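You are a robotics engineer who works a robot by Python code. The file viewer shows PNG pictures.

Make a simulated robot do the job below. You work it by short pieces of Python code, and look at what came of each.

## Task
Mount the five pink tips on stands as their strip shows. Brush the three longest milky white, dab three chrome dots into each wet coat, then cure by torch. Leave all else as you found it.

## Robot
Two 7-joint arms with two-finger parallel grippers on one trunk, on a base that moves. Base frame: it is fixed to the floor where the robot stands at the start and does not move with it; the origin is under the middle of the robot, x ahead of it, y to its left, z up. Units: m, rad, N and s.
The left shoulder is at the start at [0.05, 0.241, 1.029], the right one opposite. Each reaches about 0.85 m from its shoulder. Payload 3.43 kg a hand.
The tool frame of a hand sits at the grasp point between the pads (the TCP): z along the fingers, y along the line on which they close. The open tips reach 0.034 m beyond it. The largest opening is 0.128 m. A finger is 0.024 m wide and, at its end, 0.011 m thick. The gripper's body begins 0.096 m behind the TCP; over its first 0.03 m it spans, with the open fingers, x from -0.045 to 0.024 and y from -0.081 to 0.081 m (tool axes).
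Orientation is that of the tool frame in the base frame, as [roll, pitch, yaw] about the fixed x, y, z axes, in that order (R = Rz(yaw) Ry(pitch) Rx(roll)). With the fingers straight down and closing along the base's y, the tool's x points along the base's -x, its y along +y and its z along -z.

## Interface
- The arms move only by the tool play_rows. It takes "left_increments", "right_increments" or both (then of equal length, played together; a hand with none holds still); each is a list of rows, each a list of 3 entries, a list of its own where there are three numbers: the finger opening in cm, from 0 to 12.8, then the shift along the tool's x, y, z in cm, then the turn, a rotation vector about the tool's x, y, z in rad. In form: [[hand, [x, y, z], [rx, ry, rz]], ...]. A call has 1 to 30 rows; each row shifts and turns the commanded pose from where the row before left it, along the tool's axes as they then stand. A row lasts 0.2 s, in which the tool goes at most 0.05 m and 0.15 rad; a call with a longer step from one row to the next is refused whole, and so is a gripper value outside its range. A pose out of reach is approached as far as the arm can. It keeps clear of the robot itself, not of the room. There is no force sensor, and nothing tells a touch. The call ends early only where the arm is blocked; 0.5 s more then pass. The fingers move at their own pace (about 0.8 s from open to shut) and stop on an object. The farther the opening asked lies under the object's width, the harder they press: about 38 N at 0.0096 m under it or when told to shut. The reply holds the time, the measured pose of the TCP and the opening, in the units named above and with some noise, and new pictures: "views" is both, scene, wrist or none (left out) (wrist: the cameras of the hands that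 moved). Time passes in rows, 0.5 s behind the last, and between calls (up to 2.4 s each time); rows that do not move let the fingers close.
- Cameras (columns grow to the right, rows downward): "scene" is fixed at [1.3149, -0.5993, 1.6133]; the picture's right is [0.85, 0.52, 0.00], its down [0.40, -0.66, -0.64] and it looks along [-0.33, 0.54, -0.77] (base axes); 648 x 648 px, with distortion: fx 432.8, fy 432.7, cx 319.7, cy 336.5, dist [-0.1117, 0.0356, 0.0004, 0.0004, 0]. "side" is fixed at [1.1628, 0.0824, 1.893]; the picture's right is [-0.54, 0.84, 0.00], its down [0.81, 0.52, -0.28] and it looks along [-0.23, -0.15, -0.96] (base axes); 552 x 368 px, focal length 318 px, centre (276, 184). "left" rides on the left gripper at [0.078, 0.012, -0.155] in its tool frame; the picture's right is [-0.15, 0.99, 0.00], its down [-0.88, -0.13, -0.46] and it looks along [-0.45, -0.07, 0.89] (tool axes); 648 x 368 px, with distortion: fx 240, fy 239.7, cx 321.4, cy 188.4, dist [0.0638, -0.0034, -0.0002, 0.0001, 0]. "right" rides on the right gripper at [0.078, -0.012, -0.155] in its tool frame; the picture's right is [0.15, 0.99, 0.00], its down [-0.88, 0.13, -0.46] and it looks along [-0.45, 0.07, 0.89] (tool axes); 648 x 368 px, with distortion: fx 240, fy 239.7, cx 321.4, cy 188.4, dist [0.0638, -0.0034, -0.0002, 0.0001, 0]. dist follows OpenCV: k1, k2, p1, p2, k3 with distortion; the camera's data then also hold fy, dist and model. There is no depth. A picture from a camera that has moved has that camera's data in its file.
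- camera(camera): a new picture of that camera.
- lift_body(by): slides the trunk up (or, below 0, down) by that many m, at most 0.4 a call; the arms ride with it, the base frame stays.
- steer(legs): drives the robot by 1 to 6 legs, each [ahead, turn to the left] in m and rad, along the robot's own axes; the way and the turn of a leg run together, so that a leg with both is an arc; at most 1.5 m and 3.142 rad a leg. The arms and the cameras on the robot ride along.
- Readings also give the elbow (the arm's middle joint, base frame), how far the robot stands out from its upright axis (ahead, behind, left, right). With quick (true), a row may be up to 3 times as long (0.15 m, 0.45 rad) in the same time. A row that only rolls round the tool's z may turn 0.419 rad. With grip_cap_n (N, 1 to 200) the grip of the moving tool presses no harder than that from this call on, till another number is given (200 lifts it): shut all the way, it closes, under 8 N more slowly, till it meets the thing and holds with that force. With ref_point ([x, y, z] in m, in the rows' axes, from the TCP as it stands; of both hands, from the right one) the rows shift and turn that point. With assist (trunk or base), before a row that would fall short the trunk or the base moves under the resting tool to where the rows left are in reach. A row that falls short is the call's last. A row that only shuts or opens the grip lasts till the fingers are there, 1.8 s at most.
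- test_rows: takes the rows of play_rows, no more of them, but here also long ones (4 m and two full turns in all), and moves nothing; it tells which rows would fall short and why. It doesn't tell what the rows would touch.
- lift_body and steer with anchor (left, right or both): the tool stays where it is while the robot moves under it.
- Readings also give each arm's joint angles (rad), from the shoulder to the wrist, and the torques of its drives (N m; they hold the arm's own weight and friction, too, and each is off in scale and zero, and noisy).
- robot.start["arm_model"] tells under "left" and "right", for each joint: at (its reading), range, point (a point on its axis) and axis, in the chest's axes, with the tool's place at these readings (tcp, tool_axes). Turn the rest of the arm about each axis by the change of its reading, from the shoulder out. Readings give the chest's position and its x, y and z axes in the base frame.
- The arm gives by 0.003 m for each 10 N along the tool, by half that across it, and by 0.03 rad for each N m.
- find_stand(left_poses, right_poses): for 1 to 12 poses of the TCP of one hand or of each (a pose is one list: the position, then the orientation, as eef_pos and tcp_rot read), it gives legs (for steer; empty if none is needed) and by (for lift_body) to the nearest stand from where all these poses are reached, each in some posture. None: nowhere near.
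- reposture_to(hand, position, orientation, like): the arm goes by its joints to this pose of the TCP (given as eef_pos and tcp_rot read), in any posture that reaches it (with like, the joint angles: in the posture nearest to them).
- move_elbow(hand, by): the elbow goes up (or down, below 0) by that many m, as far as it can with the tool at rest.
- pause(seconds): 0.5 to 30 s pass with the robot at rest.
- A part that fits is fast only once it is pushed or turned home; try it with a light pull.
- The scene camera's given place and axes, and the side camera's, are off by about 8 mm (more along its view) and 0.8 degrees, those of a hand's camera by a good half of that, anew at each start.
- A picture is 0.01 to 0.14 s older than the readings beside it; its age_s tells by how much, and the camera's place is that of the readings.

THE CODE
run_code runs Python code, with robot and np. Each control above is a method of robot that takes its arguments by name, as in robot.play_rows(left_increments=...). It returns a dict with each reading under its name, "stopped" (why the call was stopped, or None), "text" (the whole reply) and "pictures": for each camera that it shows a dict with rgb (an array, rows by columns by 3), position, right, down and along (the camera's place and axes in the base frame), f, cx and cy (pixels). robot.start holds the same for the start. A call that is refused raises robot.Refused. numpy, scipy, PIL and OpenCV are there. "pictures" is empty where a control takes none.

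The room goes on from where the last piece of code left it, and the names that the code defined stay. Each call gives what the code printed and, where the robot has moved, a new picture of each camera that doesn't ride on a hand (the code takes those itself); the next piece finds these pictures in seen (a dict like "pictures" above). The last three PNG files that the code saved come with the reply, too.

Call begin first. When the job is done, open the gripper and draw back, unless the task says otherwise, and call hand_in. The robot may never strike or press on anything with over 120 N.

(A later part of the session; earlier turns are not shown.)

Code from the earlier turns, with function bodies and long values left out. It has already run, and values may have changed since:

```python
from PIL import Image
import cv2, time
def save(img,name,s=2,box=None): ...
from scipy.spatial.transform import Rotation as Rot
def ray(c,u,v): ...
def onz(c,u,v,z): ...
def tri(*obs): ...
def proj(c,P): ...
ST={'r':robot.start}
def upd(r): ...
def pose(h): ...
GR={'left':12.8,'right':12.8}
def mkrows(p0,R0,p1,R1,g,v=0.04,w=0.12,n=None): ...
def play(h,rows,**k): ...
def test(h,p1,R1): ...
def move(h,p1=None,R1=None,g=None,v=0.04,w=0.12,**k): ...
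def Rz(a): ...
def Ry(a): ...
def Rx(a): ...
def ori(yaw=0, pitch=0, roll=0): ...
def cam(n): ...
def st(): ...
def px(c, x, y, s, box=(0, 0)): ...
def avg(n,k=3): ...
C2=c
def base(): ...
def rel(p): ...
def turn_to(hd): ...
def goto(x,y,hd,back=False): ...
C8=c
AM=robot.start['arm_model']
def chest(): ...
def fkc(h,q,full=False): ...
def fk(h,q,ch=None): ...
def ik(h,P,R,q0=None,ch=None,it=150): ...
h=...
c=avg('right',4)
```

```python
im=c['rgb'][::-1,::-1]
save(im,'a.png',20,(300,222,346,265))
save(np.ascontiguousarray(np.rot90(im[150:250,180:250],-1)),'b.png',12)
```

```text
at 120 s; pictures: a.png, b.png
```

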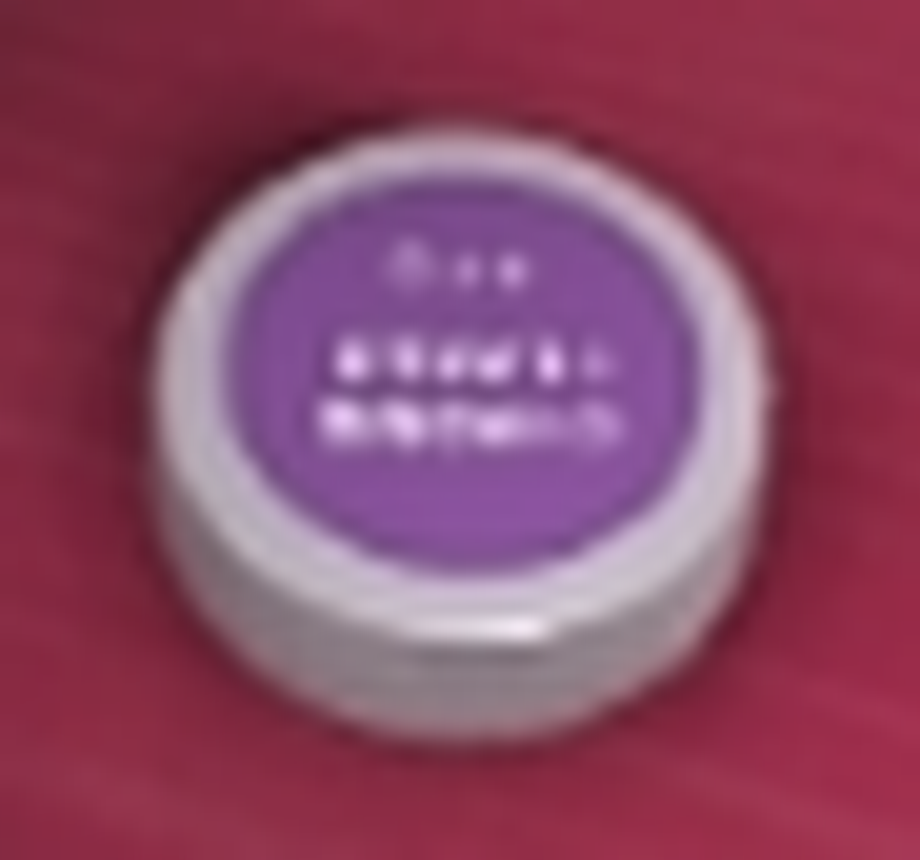

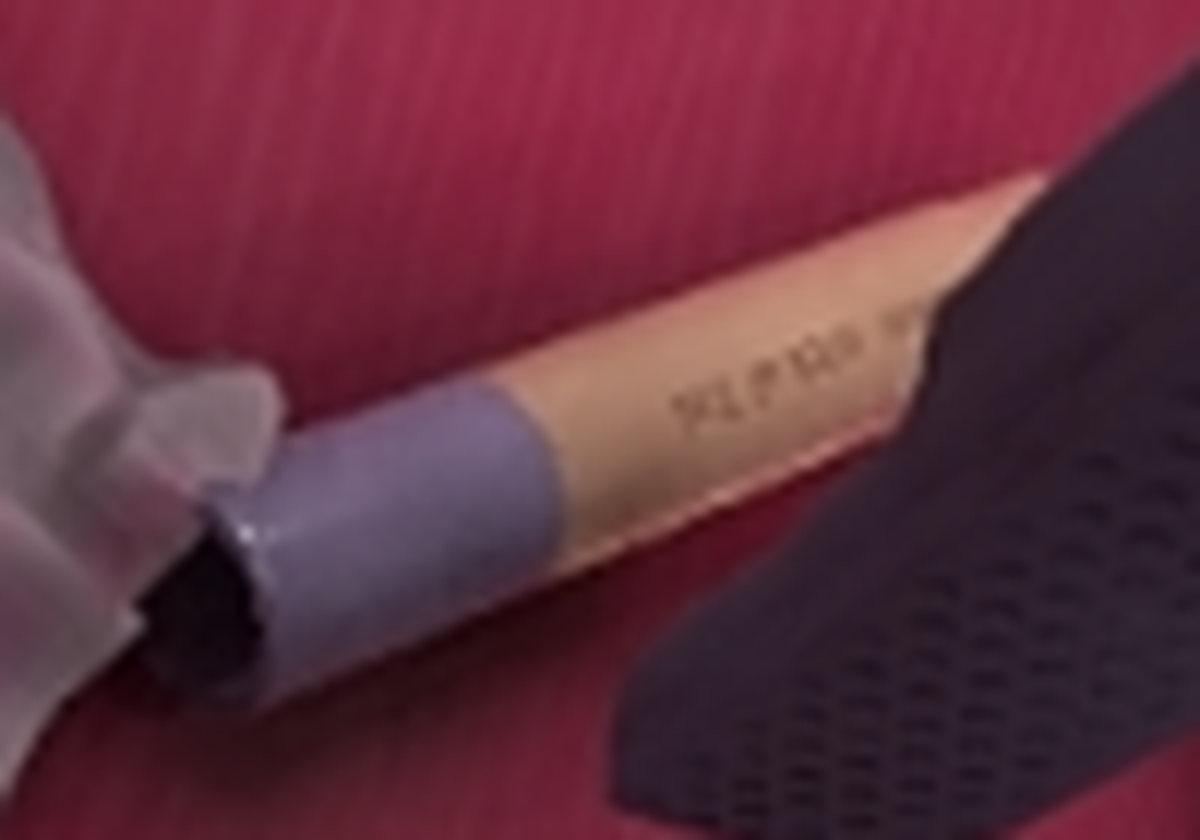

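```python
rng=np.random.default_rng(0)
def burst(h,n=14,a=0.0015):
    p0,R0=pose(h);out=[];last=np.zeros(3)
    for i in range(n):
        d=np.r_[rng.uniform(-a,a,2),0]
        if i==n-1:d=np.zeros(3)
        r=upd(robot.play_rows(**{h+'_increments':[[GR[h],((d-last)*100).tolist(),[0,0,0]]]},views='wrist'));last=d
        out.append(r['pictures'][h])
    return out
def stack(cs,box,s=8,sharp=1.0,mode=cv2.MOTION_AFFINE):
    x0,y0,x1,y1=box;m=8
    def up(c,it):
        im=c['rgb'][::-1,::-1];im=cv2.copyMakeBorder(np.ascontiguousarray(im),m,m,m,m,cv2.BORDER_REPLICATE)[y0:y1+2*m,x0:x1+2*m]
        return cv2.resize(im,None,fx=s,fy=s,interpolation=it).astype(np.float32)
    ref=up(cs[-1],cv2.INTER_CUBIC);g0=cv2.GaussianBlur(ref.mean(2)+ref[...,1],(0,0),s*0.6);acc=[]
    for c in cs:
        im=up(c,cv2.INTER_CUBIC);g=cv2.GaussianBlur(im.mean(2)+im[...,1],(0,0),s*0.6)
        W=np.eye(2,3,dtype=np.float32)
        try:
            _,W=cv2.findTransformECC(g0,g,W,cv2.MOTION_TRANSLATION,(3,80,1e-6),None,1)
            _,W=cv2.findTransformECC(g0,g,W,mode,(3,50,1e-6),None,1)
        except Exception as e: continue
        acc.append(cv2.warpAffine(im,W,(im.shape[1],im.shape[0]),flags=cv2.INTER_LINEAR|cv2.WARP_INVERSE_MAP,borderMode=cv2.BORDER_REPLICATE))
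    a=np.mean(acc,0);a=a+sharp*(a-cv2.GaussianBlur(a,(0,0),s*0.7))
    return np.clip(a[m*s:-m*s,m*s:-m*s],0,255).astype(np.uint8)
move('right',[1.235,-1.12,0.84],ori(15,45))
move('right',[1.245,-1.105,0.815],ori(15,50))
B=burst('right',16)
save(B[-1]['rgb'][::-1,::-1],'a.png',2.4)
```

```text
at 130 s; pictures: scene, side, a.png
```

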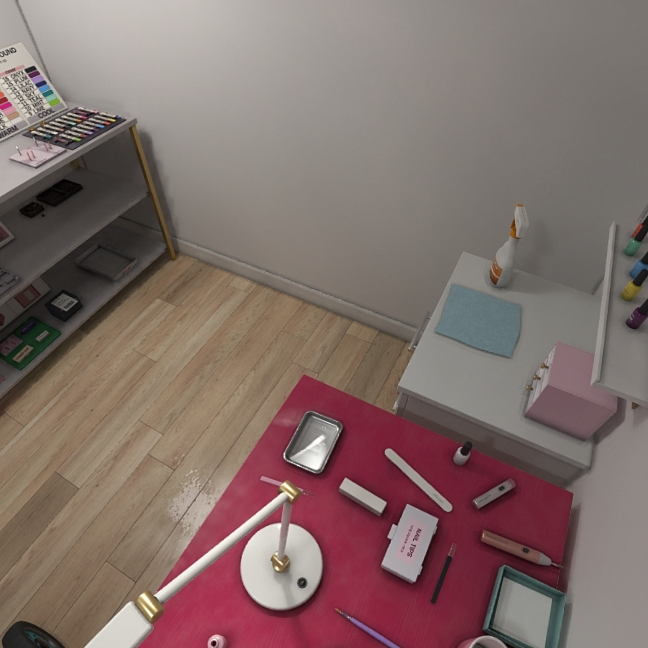

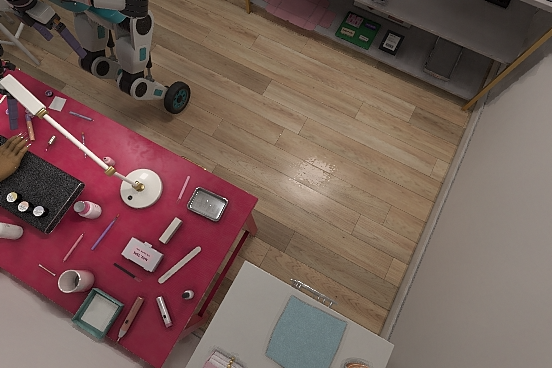

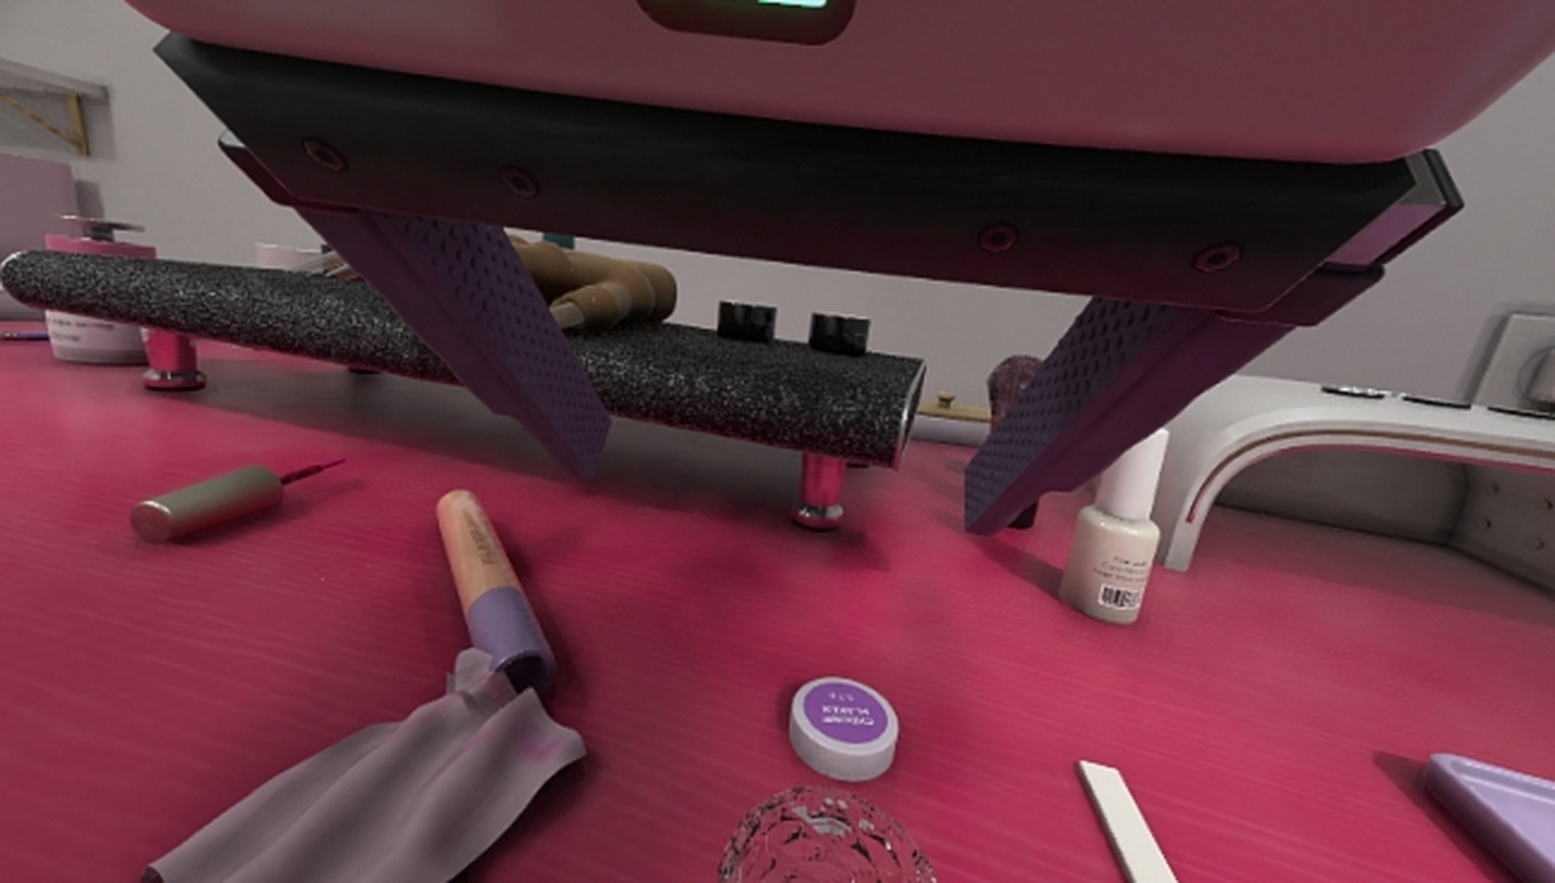

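```python
a=stack(B,(325,278,378,328),12);save(a[::-1,::-1],'a.png',1.5)
a=stack(B,(175,200,240,295),10);a=np.rot90(a,-1);a=cv2.resize(np.ascontiguousarray(a),None,fx=1.6,fy=1);save(a,'b.png',1)
move('right',[1.21,-1.11,0.87],ori(15,35))
move('right',[1.20,-1.05,0.835],ori(15,0))
B2=burst('right',12)
save(B2[-1]['rgb'][::-1,::-1],'c.png',2.4)
```

```text
at 139 s; pictures: scene, side, a.png, b.png, c.png
```

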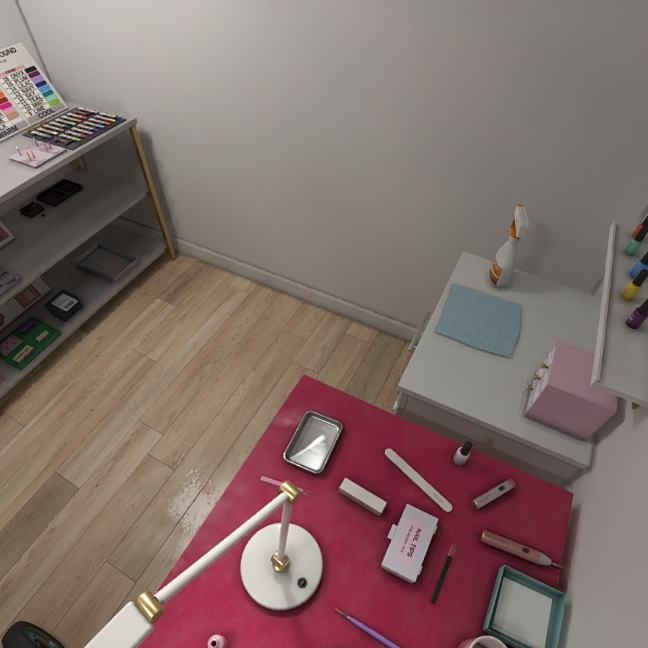

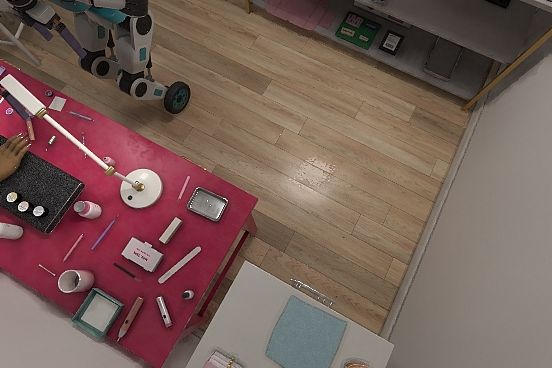

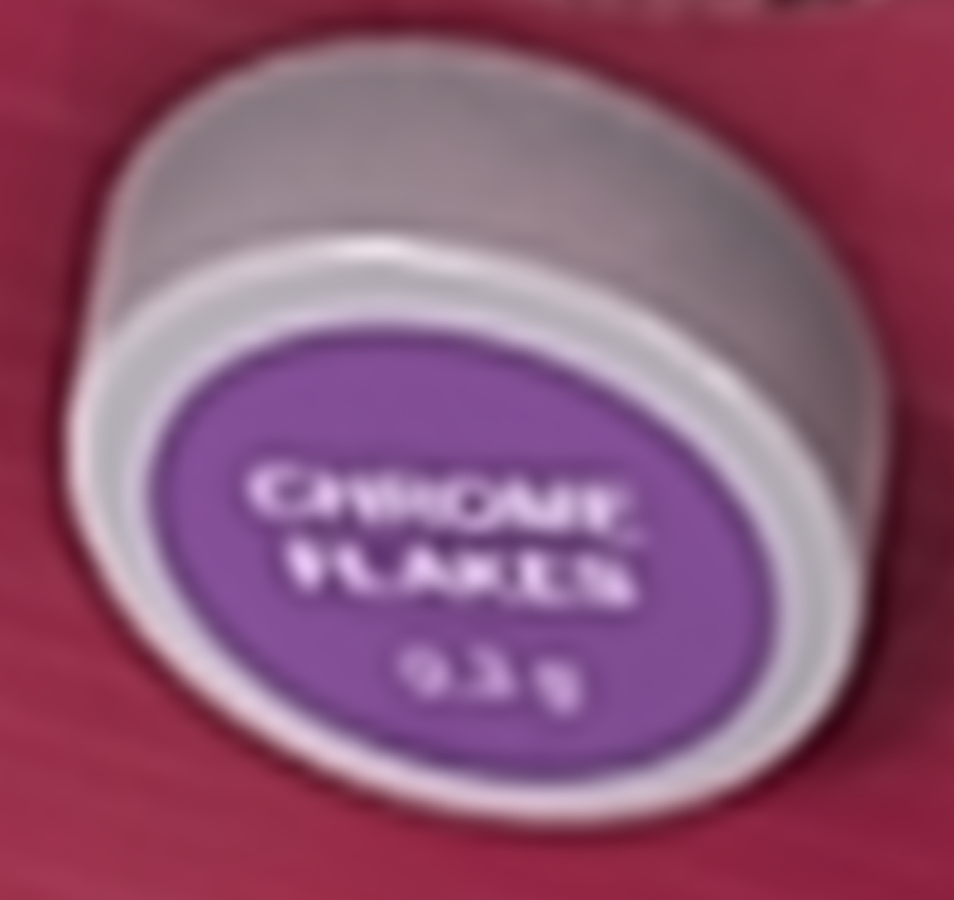

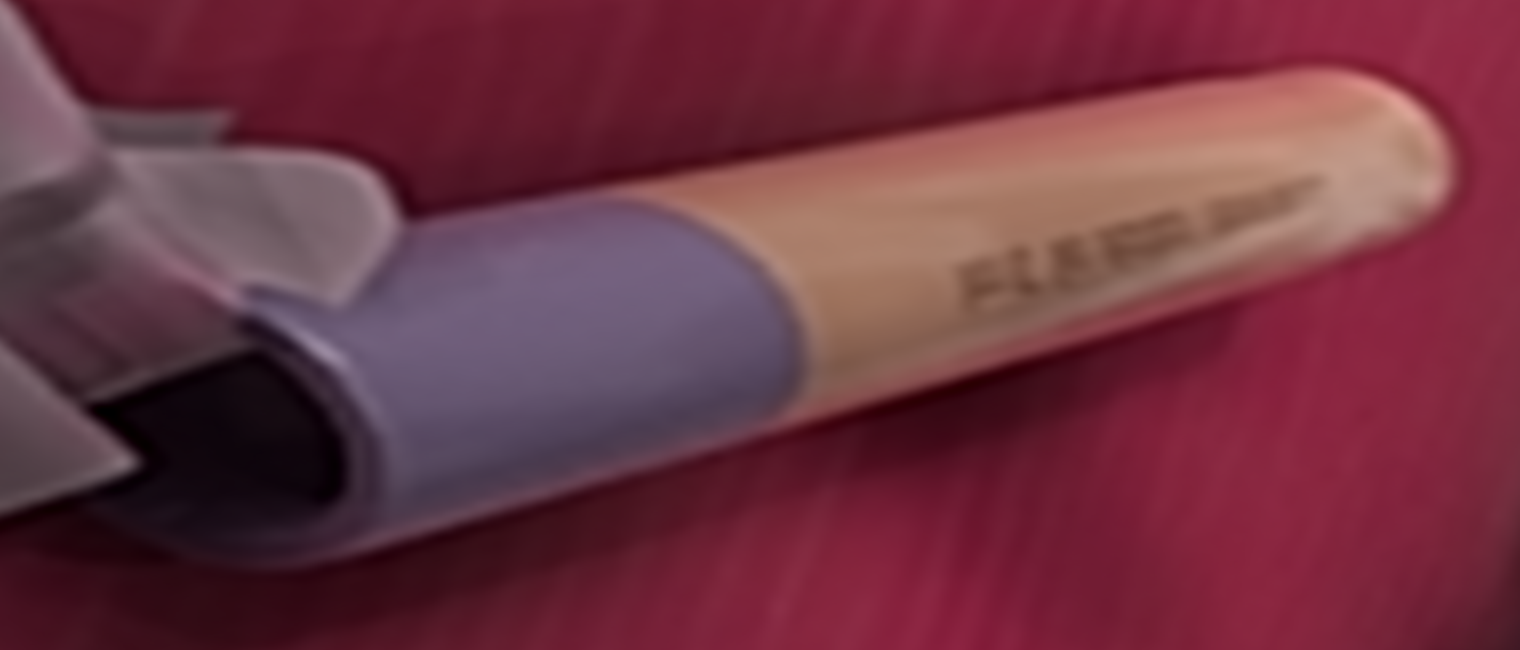

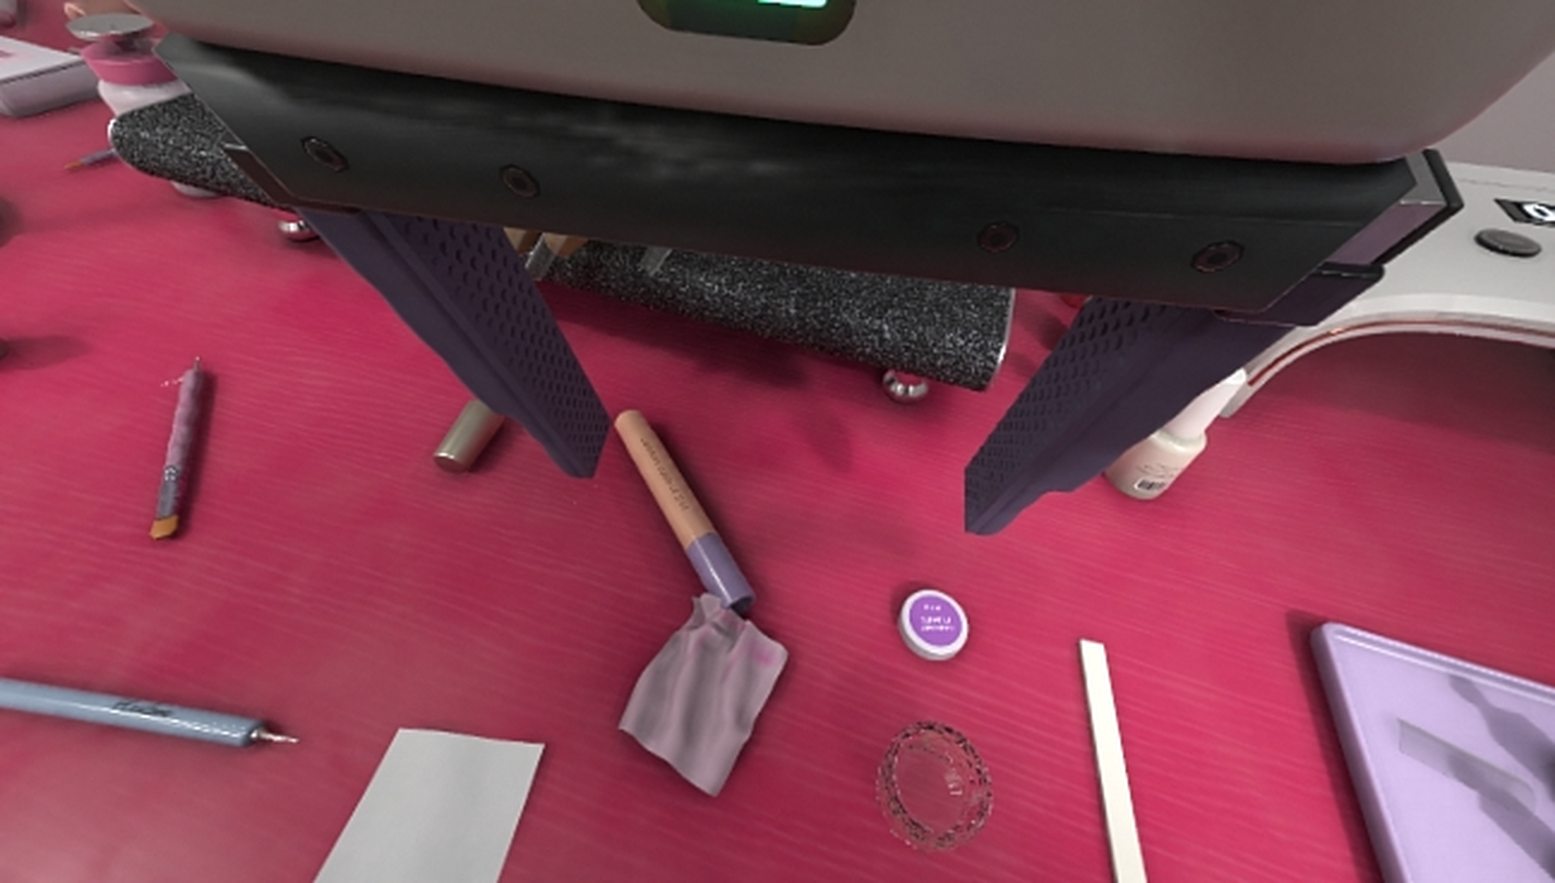

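```python
a=stack(B2,(245,160,325,262),10);a=np.array(Image.fromarray(a).rotate(-122,Image.BICUBIC,expand=True));save(a,'a.png',1)
a=stack(B2,(10,270,130,320),10);save(a,'b.png',1)
a=stack(B,(435,205,490,265),14);save(a,'c.png',1)
```

```text
at 139 s; pictures: a.png, b.png, c.png
```

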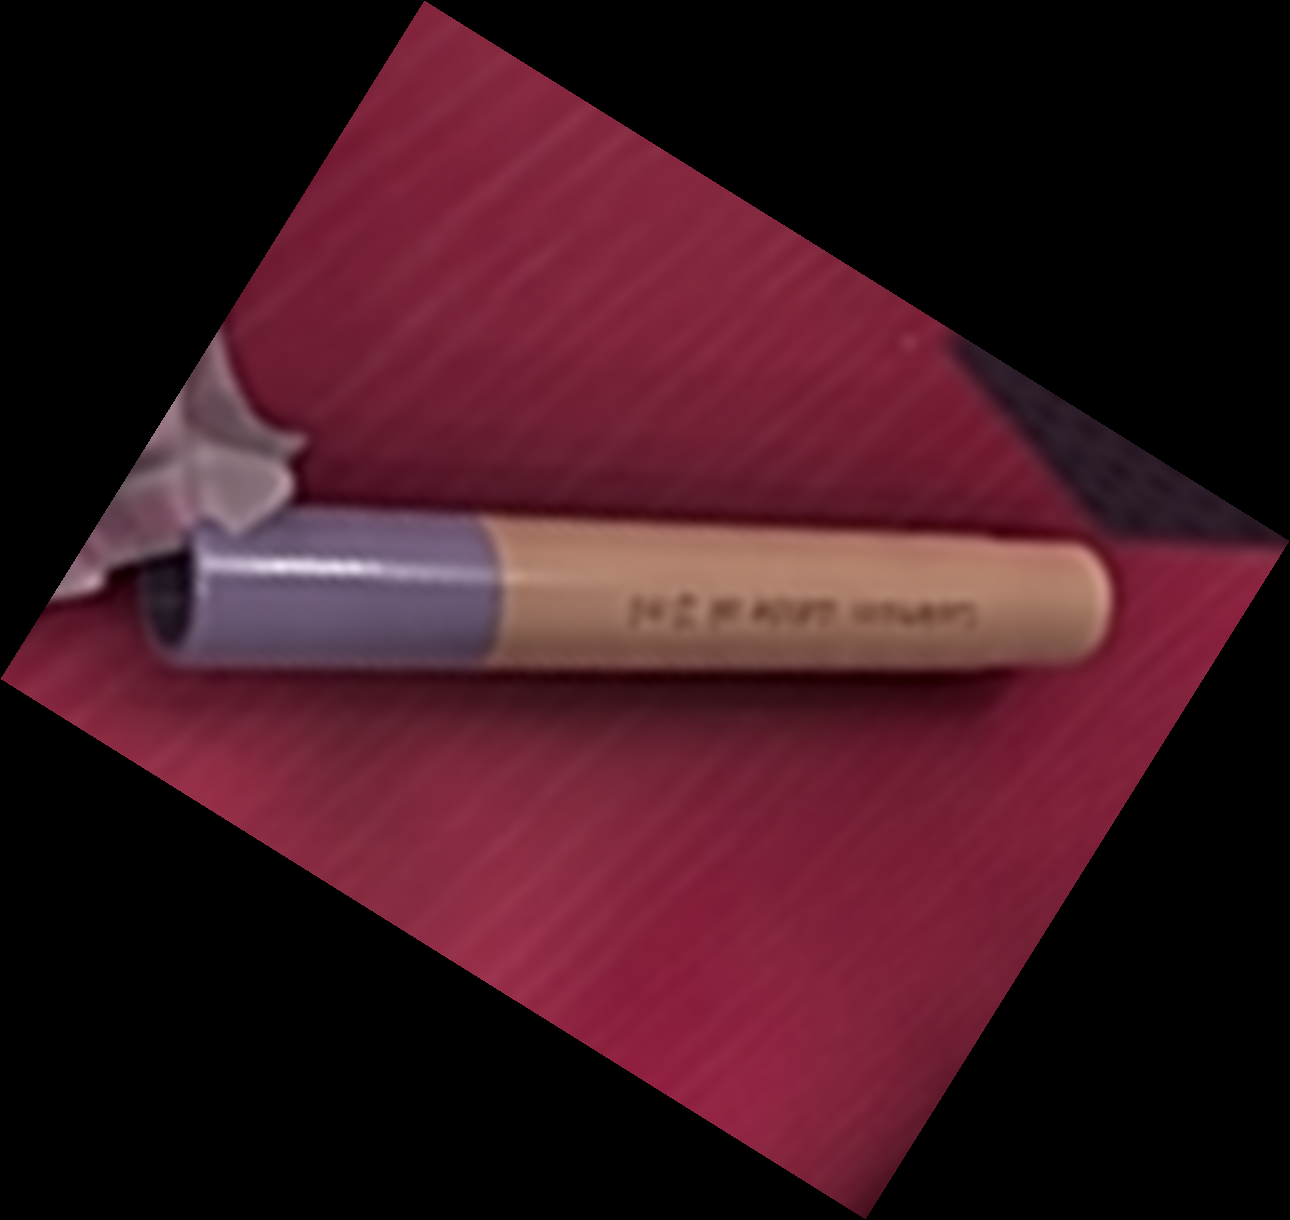

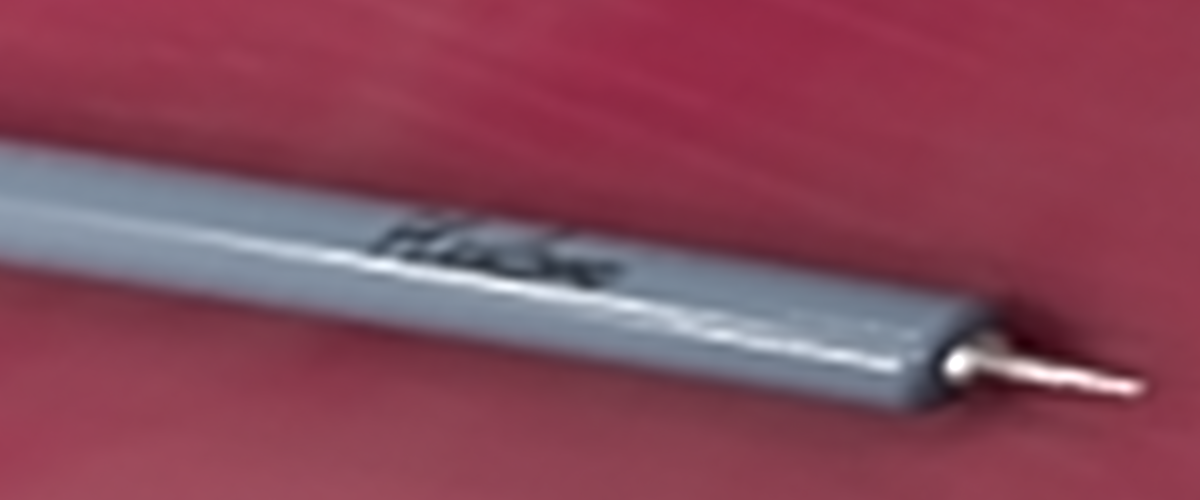

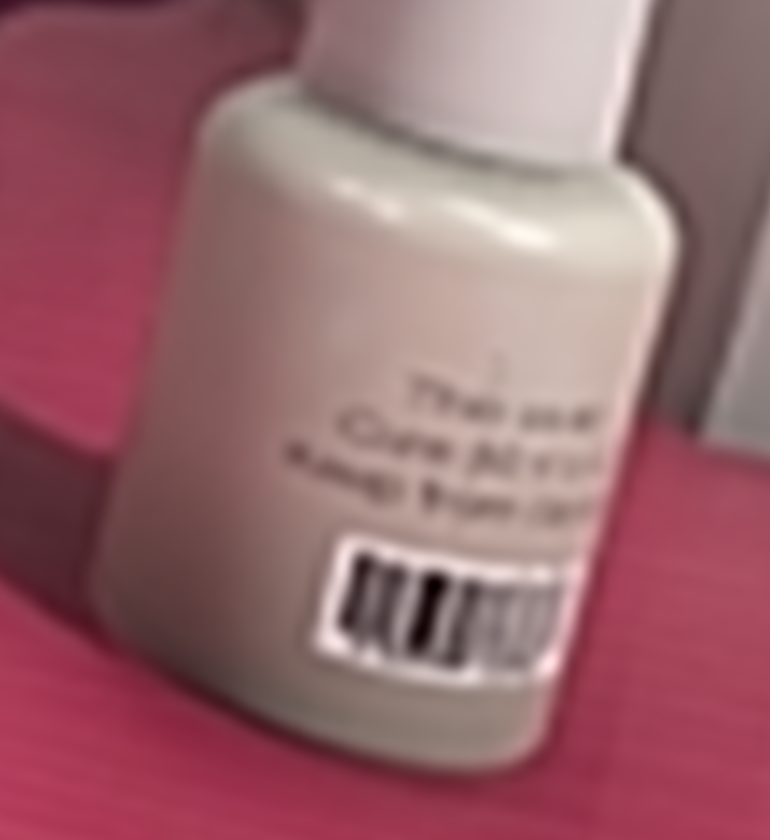

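```python
def enh(im,box,ka=6,kl=3,s=7):
    x0,y0,x1,y1=box
    lab=cv2.cvtColor(np.ascontiguousarray(im[y0:y1,x0:x1]).astype(np.float32)/255,cv2.COLOR_RGB2LAB)
    ref=np.median(lab.reshape(-1,3),0);print('ref',ref)
    lab[...,1:]=(lab[...,1:]-ref[1:])*ka;lab[...,0]=55+(lab[...,0]-ref[0])*kl
    o=(np.clip(cv2.cvtColor(lab,cv2.COLOR_LAB2RGB),0,1)*255).astype(np.uint8)
    return cv2.resize(o,None,fx=s,fy=s,interpolation=cv2.INTER_CUBIC)
save(enh(C8['rgb'][::-1,::-1],(295,185,405,255),10,4,10),'a.png',1)
move('right',[1.15,-1.12,0.92],ori(10,0))
move('right',[1.17,-1.40,0.92],ori(4,0))
move('right',[1.20,-1.40,0.842],ori(4,0))
B3=burst('right',12)
save(B3[-1]['rgb'][::-1,::-1],'b.png',2.4)
```

```text
ref [30.7617  0.875   1.0469]
at 149 s; pictures: scene, side, a.png, b.png
```

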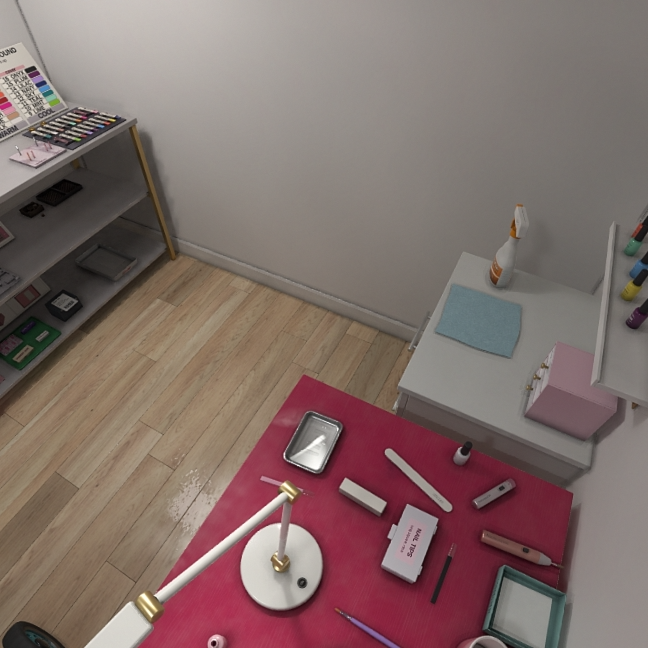

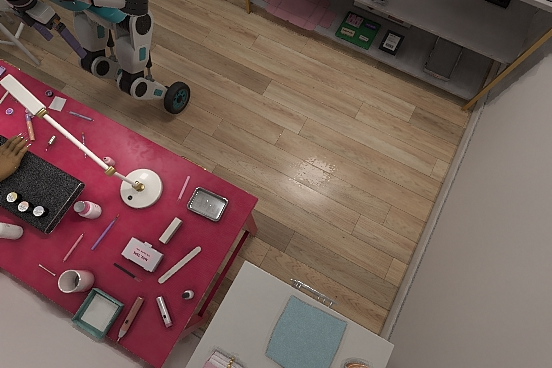

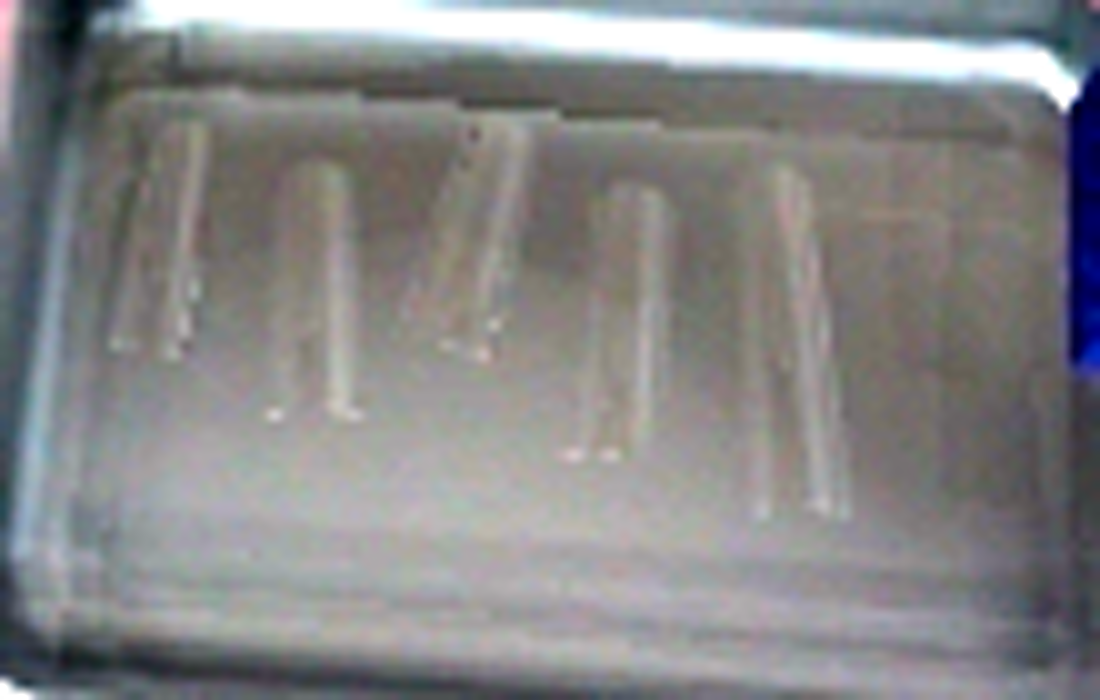

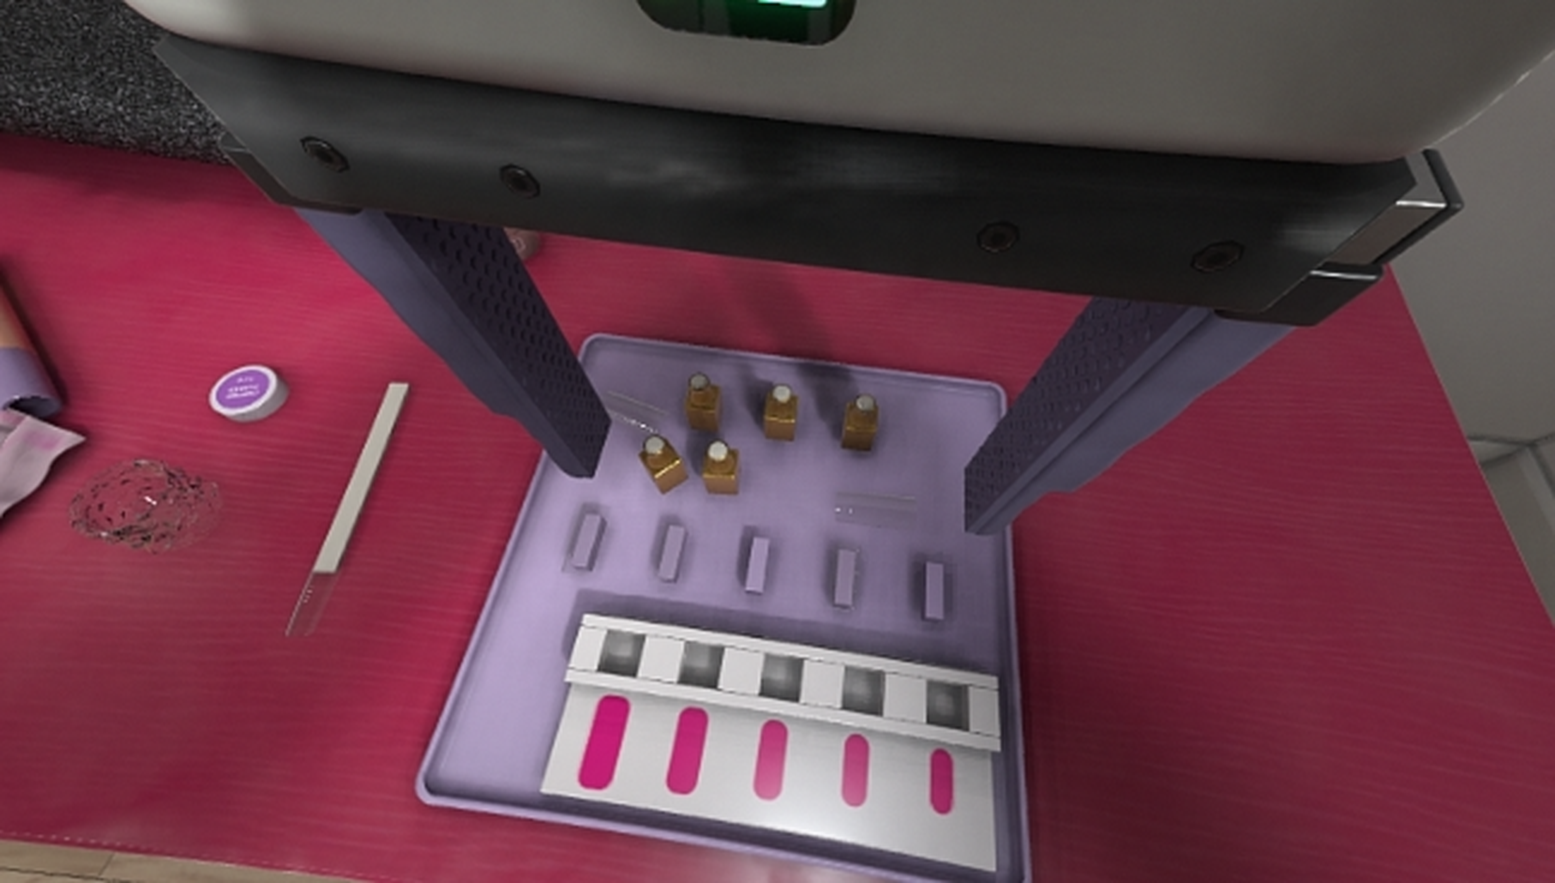

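```python
def ortho(c,x0,x1,y0,y1,z,res=0.00015):
    # top view: up = +x, right = -y
    xs=np.arange(x1,x0,-res);ys=np.arange(y1,y0,-res)
    X,Y=np.meshgrid(xs,ys,indexing='ij');P=np.c_[X.ravel(),Y.ravel(),np.full(X.size,z)]
    uv=proj(c,P).reshape(len(xs),len(ys),2).astype(np.float32)
    return cv2.remap(c['rgb'],uv[...,0],uv[...,1],cv2.INTER_CUBIC)
def grid(im,x1,y1,res,step=0.01):
    im=im.copy();H,W=im.shape[:2]
    for x in np.arange(np.floor(x1/step)*step,x1-H*res,-step):
        v=int(round((x1-x)/res));cv2.line(im,(0,v),(14,v),(255,255,0),1);cv2.putText(im,'%.2f'%x,(16,v+4),0,0.4,(255,255,0),1)
    for k,y in enumerate(np.arange(np.floor(y1/step)*step,y1-W*res,-step)):
        u=int(round((y1-y)/res));cv2.line(im,(u,0),(u,14),(255,255,0),1);cv2.putText(im,'%.2f'%y,(u-20,28),0,0.4,(255,255,0),1)
    return im
o=np.mean([ortho(b,1.08,1.29,-1.51,-1.28,0.757) for b in B3],0).astype(np.uint8)
save(grid(o,1.29,-1.28,0.00015),'a.png',1)
print(np.array([b['position'] for b in B3]).std(0))
```

```text
[0.001  0.0011 0.0004]
at 149 s; pictures: a.png
```

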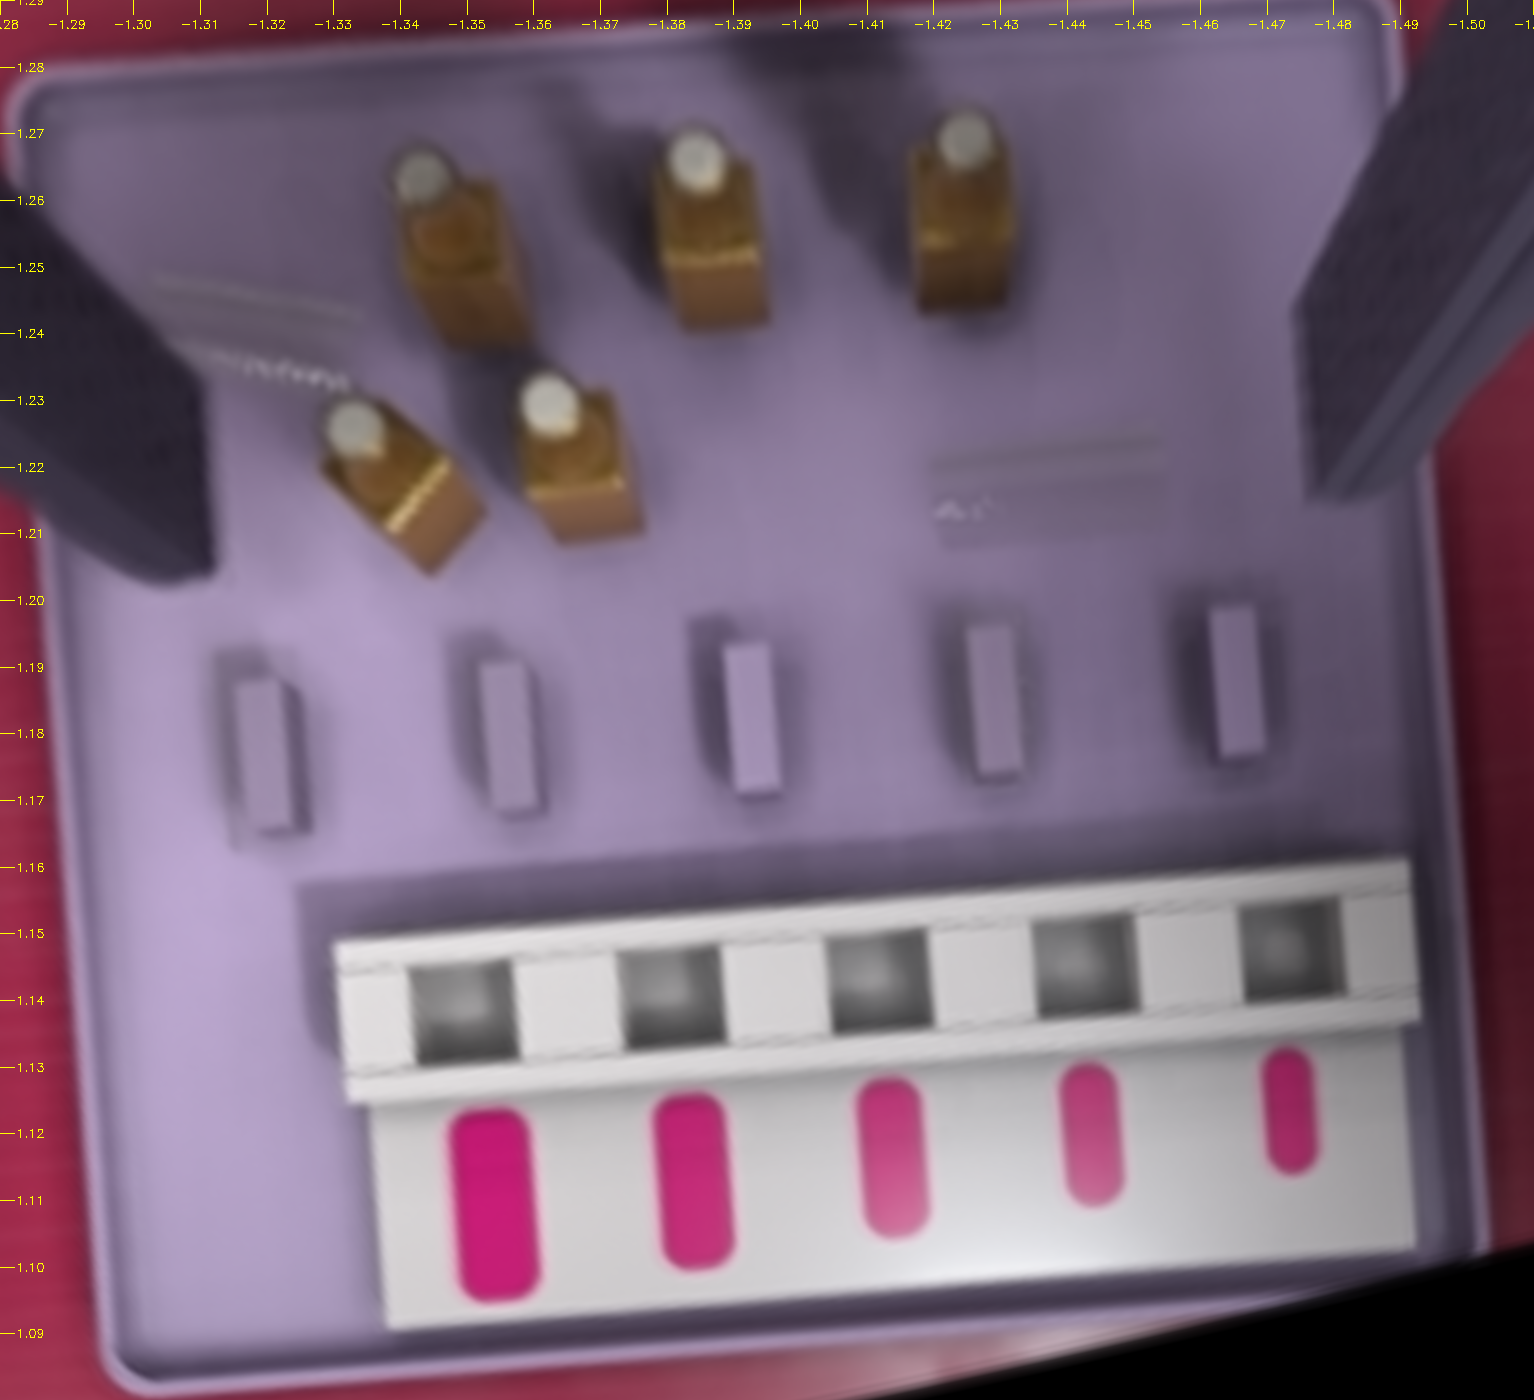

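```python
move('right',[1.10,-1.42,0.92],ori(4,0))
print(test('left',[0.88,-0.94,0.98],ori(4,0))['text'])
move('left',[0.88,-0.94,0.98],ori(4,0))
upd(robot.steer(legs=[[0.11,0]]))
st()
```

```text
every row is in reach
clock 153.0
left_eef_pos [0.9904, -0.9353, 0.9793]
left_tcp_rot [-3.14, 0.0, -3.071]
left_opening 0.1279
left_joint angles [1.871, 1.335, -1.447, 2.512, 1.953, -1.752, 1.243]
left_elbow [0.86, -0.6724, 1.1536]
right_eef_pos [1.2097, -1.4174, 0.9197]
right_tcp_rot [-3.141, -0.003, -3.071]
right_opening 0.1281
right_joint angles [1.861, 0.824, -1.847, 1.819, -1.393, 1.468, -2.211]
right_elbow [1.0328, -1.6606, 1.1818]
robot x, y, heading [0.7455, -1.2167, 0.043]
chest position [0.7465, -1.214, 1.1248]
stands out [0.503, 0.28, 0.597, 0.523]
at 153 s; pictures: scene, side
```

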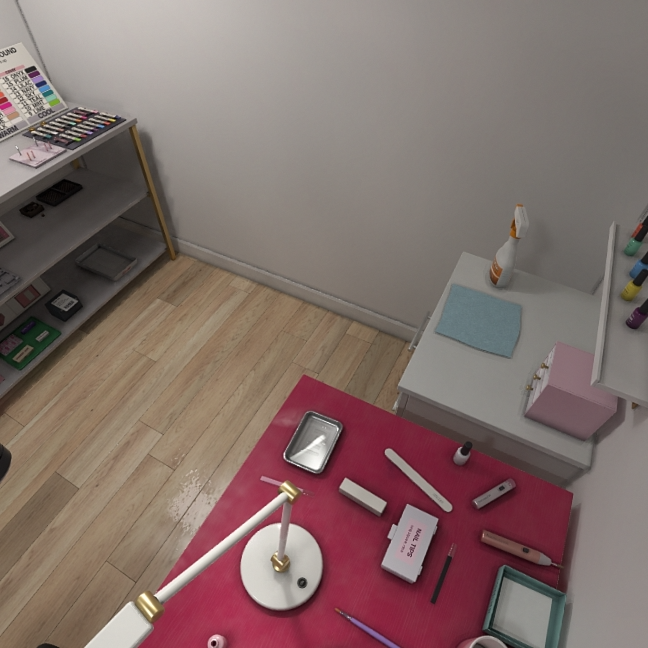

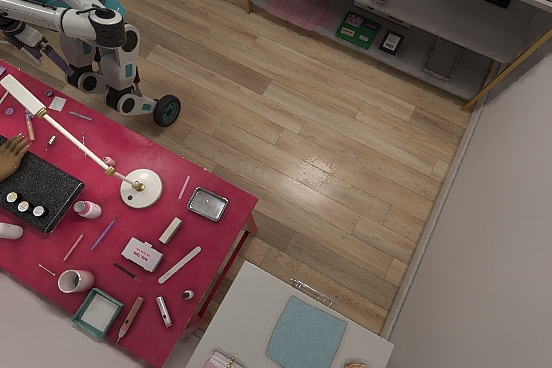

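```python
rs=[robot.camera(camera='right') for i in range(8)]
print(rs[0].keys())
print(np.array([r['pictures']['right']['position'] for r in rs]).std(0),np.array([r['pictures']['right']['along'] for r in rs]).std(0))
if 'right_eef_pos' in rs[0]:
    print(np.array([r['right_eef_pos']+r['right_tcp_rot']+[r['clock']] for r in rs]))
    print(np.array([r['right_joint angles']+r['chest position'] for r in rs]))
views=[([1.17,-1.41,0.85],4,0),([1.12,-1.40,0.85],4,0),([1.15,-1.35,0.86],4,0),([1.16,-1.46,0.86],4,0),([1.16,-1.41,0.93],4,0),([1.18,-1.41,0.85],4,25),([1.17,-1.39,0.85],25,10),
([1.16,-1.43,0.85],-40,0),([1.16,-1.42,0.85],-86,0),([1.19,-1.46,0.86],-86,0),([1.16,-1.42,0.86],-86,20),([1.15,-1.42,0.85],-130,0),([1.14,-1.41,0.85],-176,0),([1.10,-1.38,0.86],-176,0),([1.14,-1.41,0.86],-176,-20)]
q=ST['r']['right_joint angles']
for p,y,pi in views:
    q,e,pts=ik('right',p,ori(y,pi),q);print(p,y,pi,q.round(2),round(e,4),pts[3])
```

```text
dict_keys(['stopped', 'text', 'taken', 'pictures'])
[0. 0. 0.] [0. 0. 0.]
[1.17, -1.41, 0.85] 4 0 [ 1.76  0.86 -1.93  1.98 -1.54  1.33 -2.07] 0.0 [ 1.0301 -1.6662  1.1582]
[1.12, -1.4, 0.85] 4 0 [ 1.77  0.9  -1.94  2.17 -1.59  1.33 -1.92] 0.0 [ 1.0216 -1.6745  1.1593]
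[1.15, -1.35, 0.86] 4 0 [ 1.76  0.7  -1.89  2.02 -1.52  1.33 -1.89] 0.0 [ 1.0599 -1.6281  1.1662]
[1.16, -1.46, 0.86] 4 0 [ 1.8   1.03 -1.95  2.04 -1.54  1.36 -2.18] 0.0 [ 0.9909 -1.7007  1.1582]
[1.16, -1.41, 0.93] 4 0 [ 1.91  0.89 -1.84  2.02 -1.38  1.48 -2.08] 0.0 [ 1.0161 -1.6729  1.1902]
[1.18, -1.41, 0.85] 4 25 [ 1.76  0.99 -2.02  2.31 -2.15  1.2  -1.7 ] 0.0 [ 1.0011 -1.6938  1.1503]
[1.17, -1.39, 0.85] 25 10 [ 1.83  0.89 -2.02  2.13 -1.7   1.16 -2.29] 0.0 [ 1.0216 -1.6728  1.1693]
[1.16, -1.43, 0.85] -40 0 [ 1.82  0.92 -2.01  2.03 -1.54  1.3  -1.33] 0.0 [ 1.0142 -1.6802  1.1668]
[1.16, -1.42, 0.85] -86 0 [ 1.82  0.89 -2.01  2.03 -1.53  1.29 -0.5 ] 0.0 [ 1.021  -1.6734  1.1691]
[1.19, -1.46, 0.86] -86 0 [ 1.84  0.95 -2.01  1.91 -1.49  1.32 -0.68] 0.0 [ 1.0064 -1.6867  1.1691]
[1.16, -1.42, 0.86] -86 20 [ 1.86  0.61 -2.06  1.98 -1.57  1.52 -0.29] 0.0 [ 1.0687 -1.6059  1.1918]
[1.15, -1.42, 0.85] -130 0 [ 1.83  0.91 -2.01  2.07 -1.54  1.29  0.29] 0.0 [ 1.0174 -1.6769  1.1686]
[1.14, -1.41, 0.85] -176 0 [ 1.83  0.89 -2.01  2.1  -1.55  1.28  1.15] 0.0 [ 1.0211 -1.6729  1.1706]
[1.1, -1.38, 0.86] -176 0 [ 1.85  0.84 -1.99  2.23 -1.55  1.29  1.33] 0.0 [ 1.0311 -1.6609  1.1785]
[1.14, -1.41, 0.86] -176 -20 [ 1.87  1.   -2.08  2.4  -2.01  1.22  1.46] 0.0 [ 0.9949 -1.6959  1.1697]
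at 153 s; pictures: none, as the robot has not moved
```

```python
AV={}
def zero(h,views='wrist',n=1): return upd(robot.play_rows(**{h+'_increments':[[GR[h],[0,0,0],[0,0,0]]]*n},views=views))
def snap(h,k=4,also=False):
    rs=[zero(h) for i in range(k)]
    c=dict(rs[-1]['pictures'][h]);cs=[r['pictures'][h] for r in rs]
    c['rgb']=np.mean([x['rgb'] for x in cs],0).round().astype(np.uint8)
    for a in ['position','right','down','along']: c[a]=np.mean([x[a] for x in cs],0)
    Ps=np.array([r[h+'_eef_pos'] for r in rs]);Rs=Rot.from_euler('xyz',[r[h+'_tcp_rot'] for r in rs])
    c['P']=Ps.mean(0);c['R']=Rs.mean().as_matrix();c['sd']=Ps.std(0);c['h']=h;c['op']=np.mean([r[h+'_opening'] for r in rs])
    c['q']=np.mean([r[h+'_joint angles'] for r in rs],0);c['ch']=np.mean([r['chest position'] for r in rs],0)
    c['tq']=np.mean([r[h+'_joint torques'] for r in rs],0);c['raw']=cs;c['Ps']=Ps
    return c
V=[]
t0=time.time()
for p,y,pi in views:
    move('right',p,ori(y,pi))
    zero('right','none',2)
    c=snap('right',4);V.append(c)
    print(c['P']-p,c['sd'],c['R'].T@(c['position']-c['P']),c['ch'])
print(time.time()-t0)
th=[cv2.resize(v['rgb'][::-1,::-1],(486,276)) for v in V]
save(np.vstack([np.hstack(th[i:i+3]) for i in range(0,15,3)]),'a.png',1)
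```

```text
[ 0.0018 -0.001  -0.0003] [0. 0. 0.] [ 0.0781 -0.0119 -0.1558] [ 0.7468 -1.214   1.1248]
[-0.0022  0.0019 -0.0017] [0. 0. 0.] [ 0.078 -0.013 -0.156] [ 0.7465 -1.214   1.1209]
[ 0.     -0.0004  0.0016] [0. 0. 0.] [ 0.0793 -0.0129 -0.1546] [ 0.7473 -1.215   1.1283]
[ 0.0018 -0.0016  0.0001] [0. 0. 0.] [ 0.0797 -0.012  -0.1556] [ 0.7474 -1.2146  1.1298]
[-0.0025  0.001   0.0024] [0. 0. 0.] [ 0.0784 -0.0131 -0.1538] [ 0.7474 -1.2158  1.1258]
[-0.0006 -0.0003 -0.0008] [0. 0. 0.] [ 0.0776 -0.0111 -0.1544] [ 0.7481 -1.2149  1.1263]
[0.0002 0.0002 0.    ] [0. 0. 0.] [ 0.0766 -0.0107 -0.155 ] [ 0.7463 -1.2141  1.1297]
[ 0.0017 -0.0001 -0.0004] [0. 0. 0.] [ 0.0771 -0.0114 -0.155 ] [ 0.7471 -1.2152  1.1277]
[ 0.     -0.0003  0.0008] [0. 0. 0.] [ 0.0769 -0.0133 -0.155 ] [ 0.7471 -1.2152  1.1274]
[-0.0004 -0.0003  0.    ] [0. 0. 0.] [ 0.0777 -0.0134 -0.1564] [ 0.7468 -1.2155  1.1295]
[-0.      0.0013  0.0016] [0. 0. 0.] [ 0.0759 -0.012  -0.1541] [ 0.7468 -1.2155  1.1295]
[-0.0007  0.0003 -0.003 ] [0. 0. 0.] [ 0.0767 -0.0111 -0.1567] [ 0.7468 -1.2155  1.1297]
[0.002  0.0004 0.0009] [0. 0. 0.] [ 0.0755 -0.0092 -0.1561] [ 0.7465 -1.2155  1.1269]
[-0.0017 -0.0014  0.    ] [0. 0. 0.] [ 0.0772 -0.0107 -0.1554] [ 0.7465 -1.2155  1.1269]
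[ 0.0007 -0.0007 -0.0019] [0. 0. 0.] [ 0.0769 -0.0114 -0.156 ] [ 0.7461 -1.2151  1.1292]
76.25423645973206
at 198 s; pictures: scene, side, a.png
```

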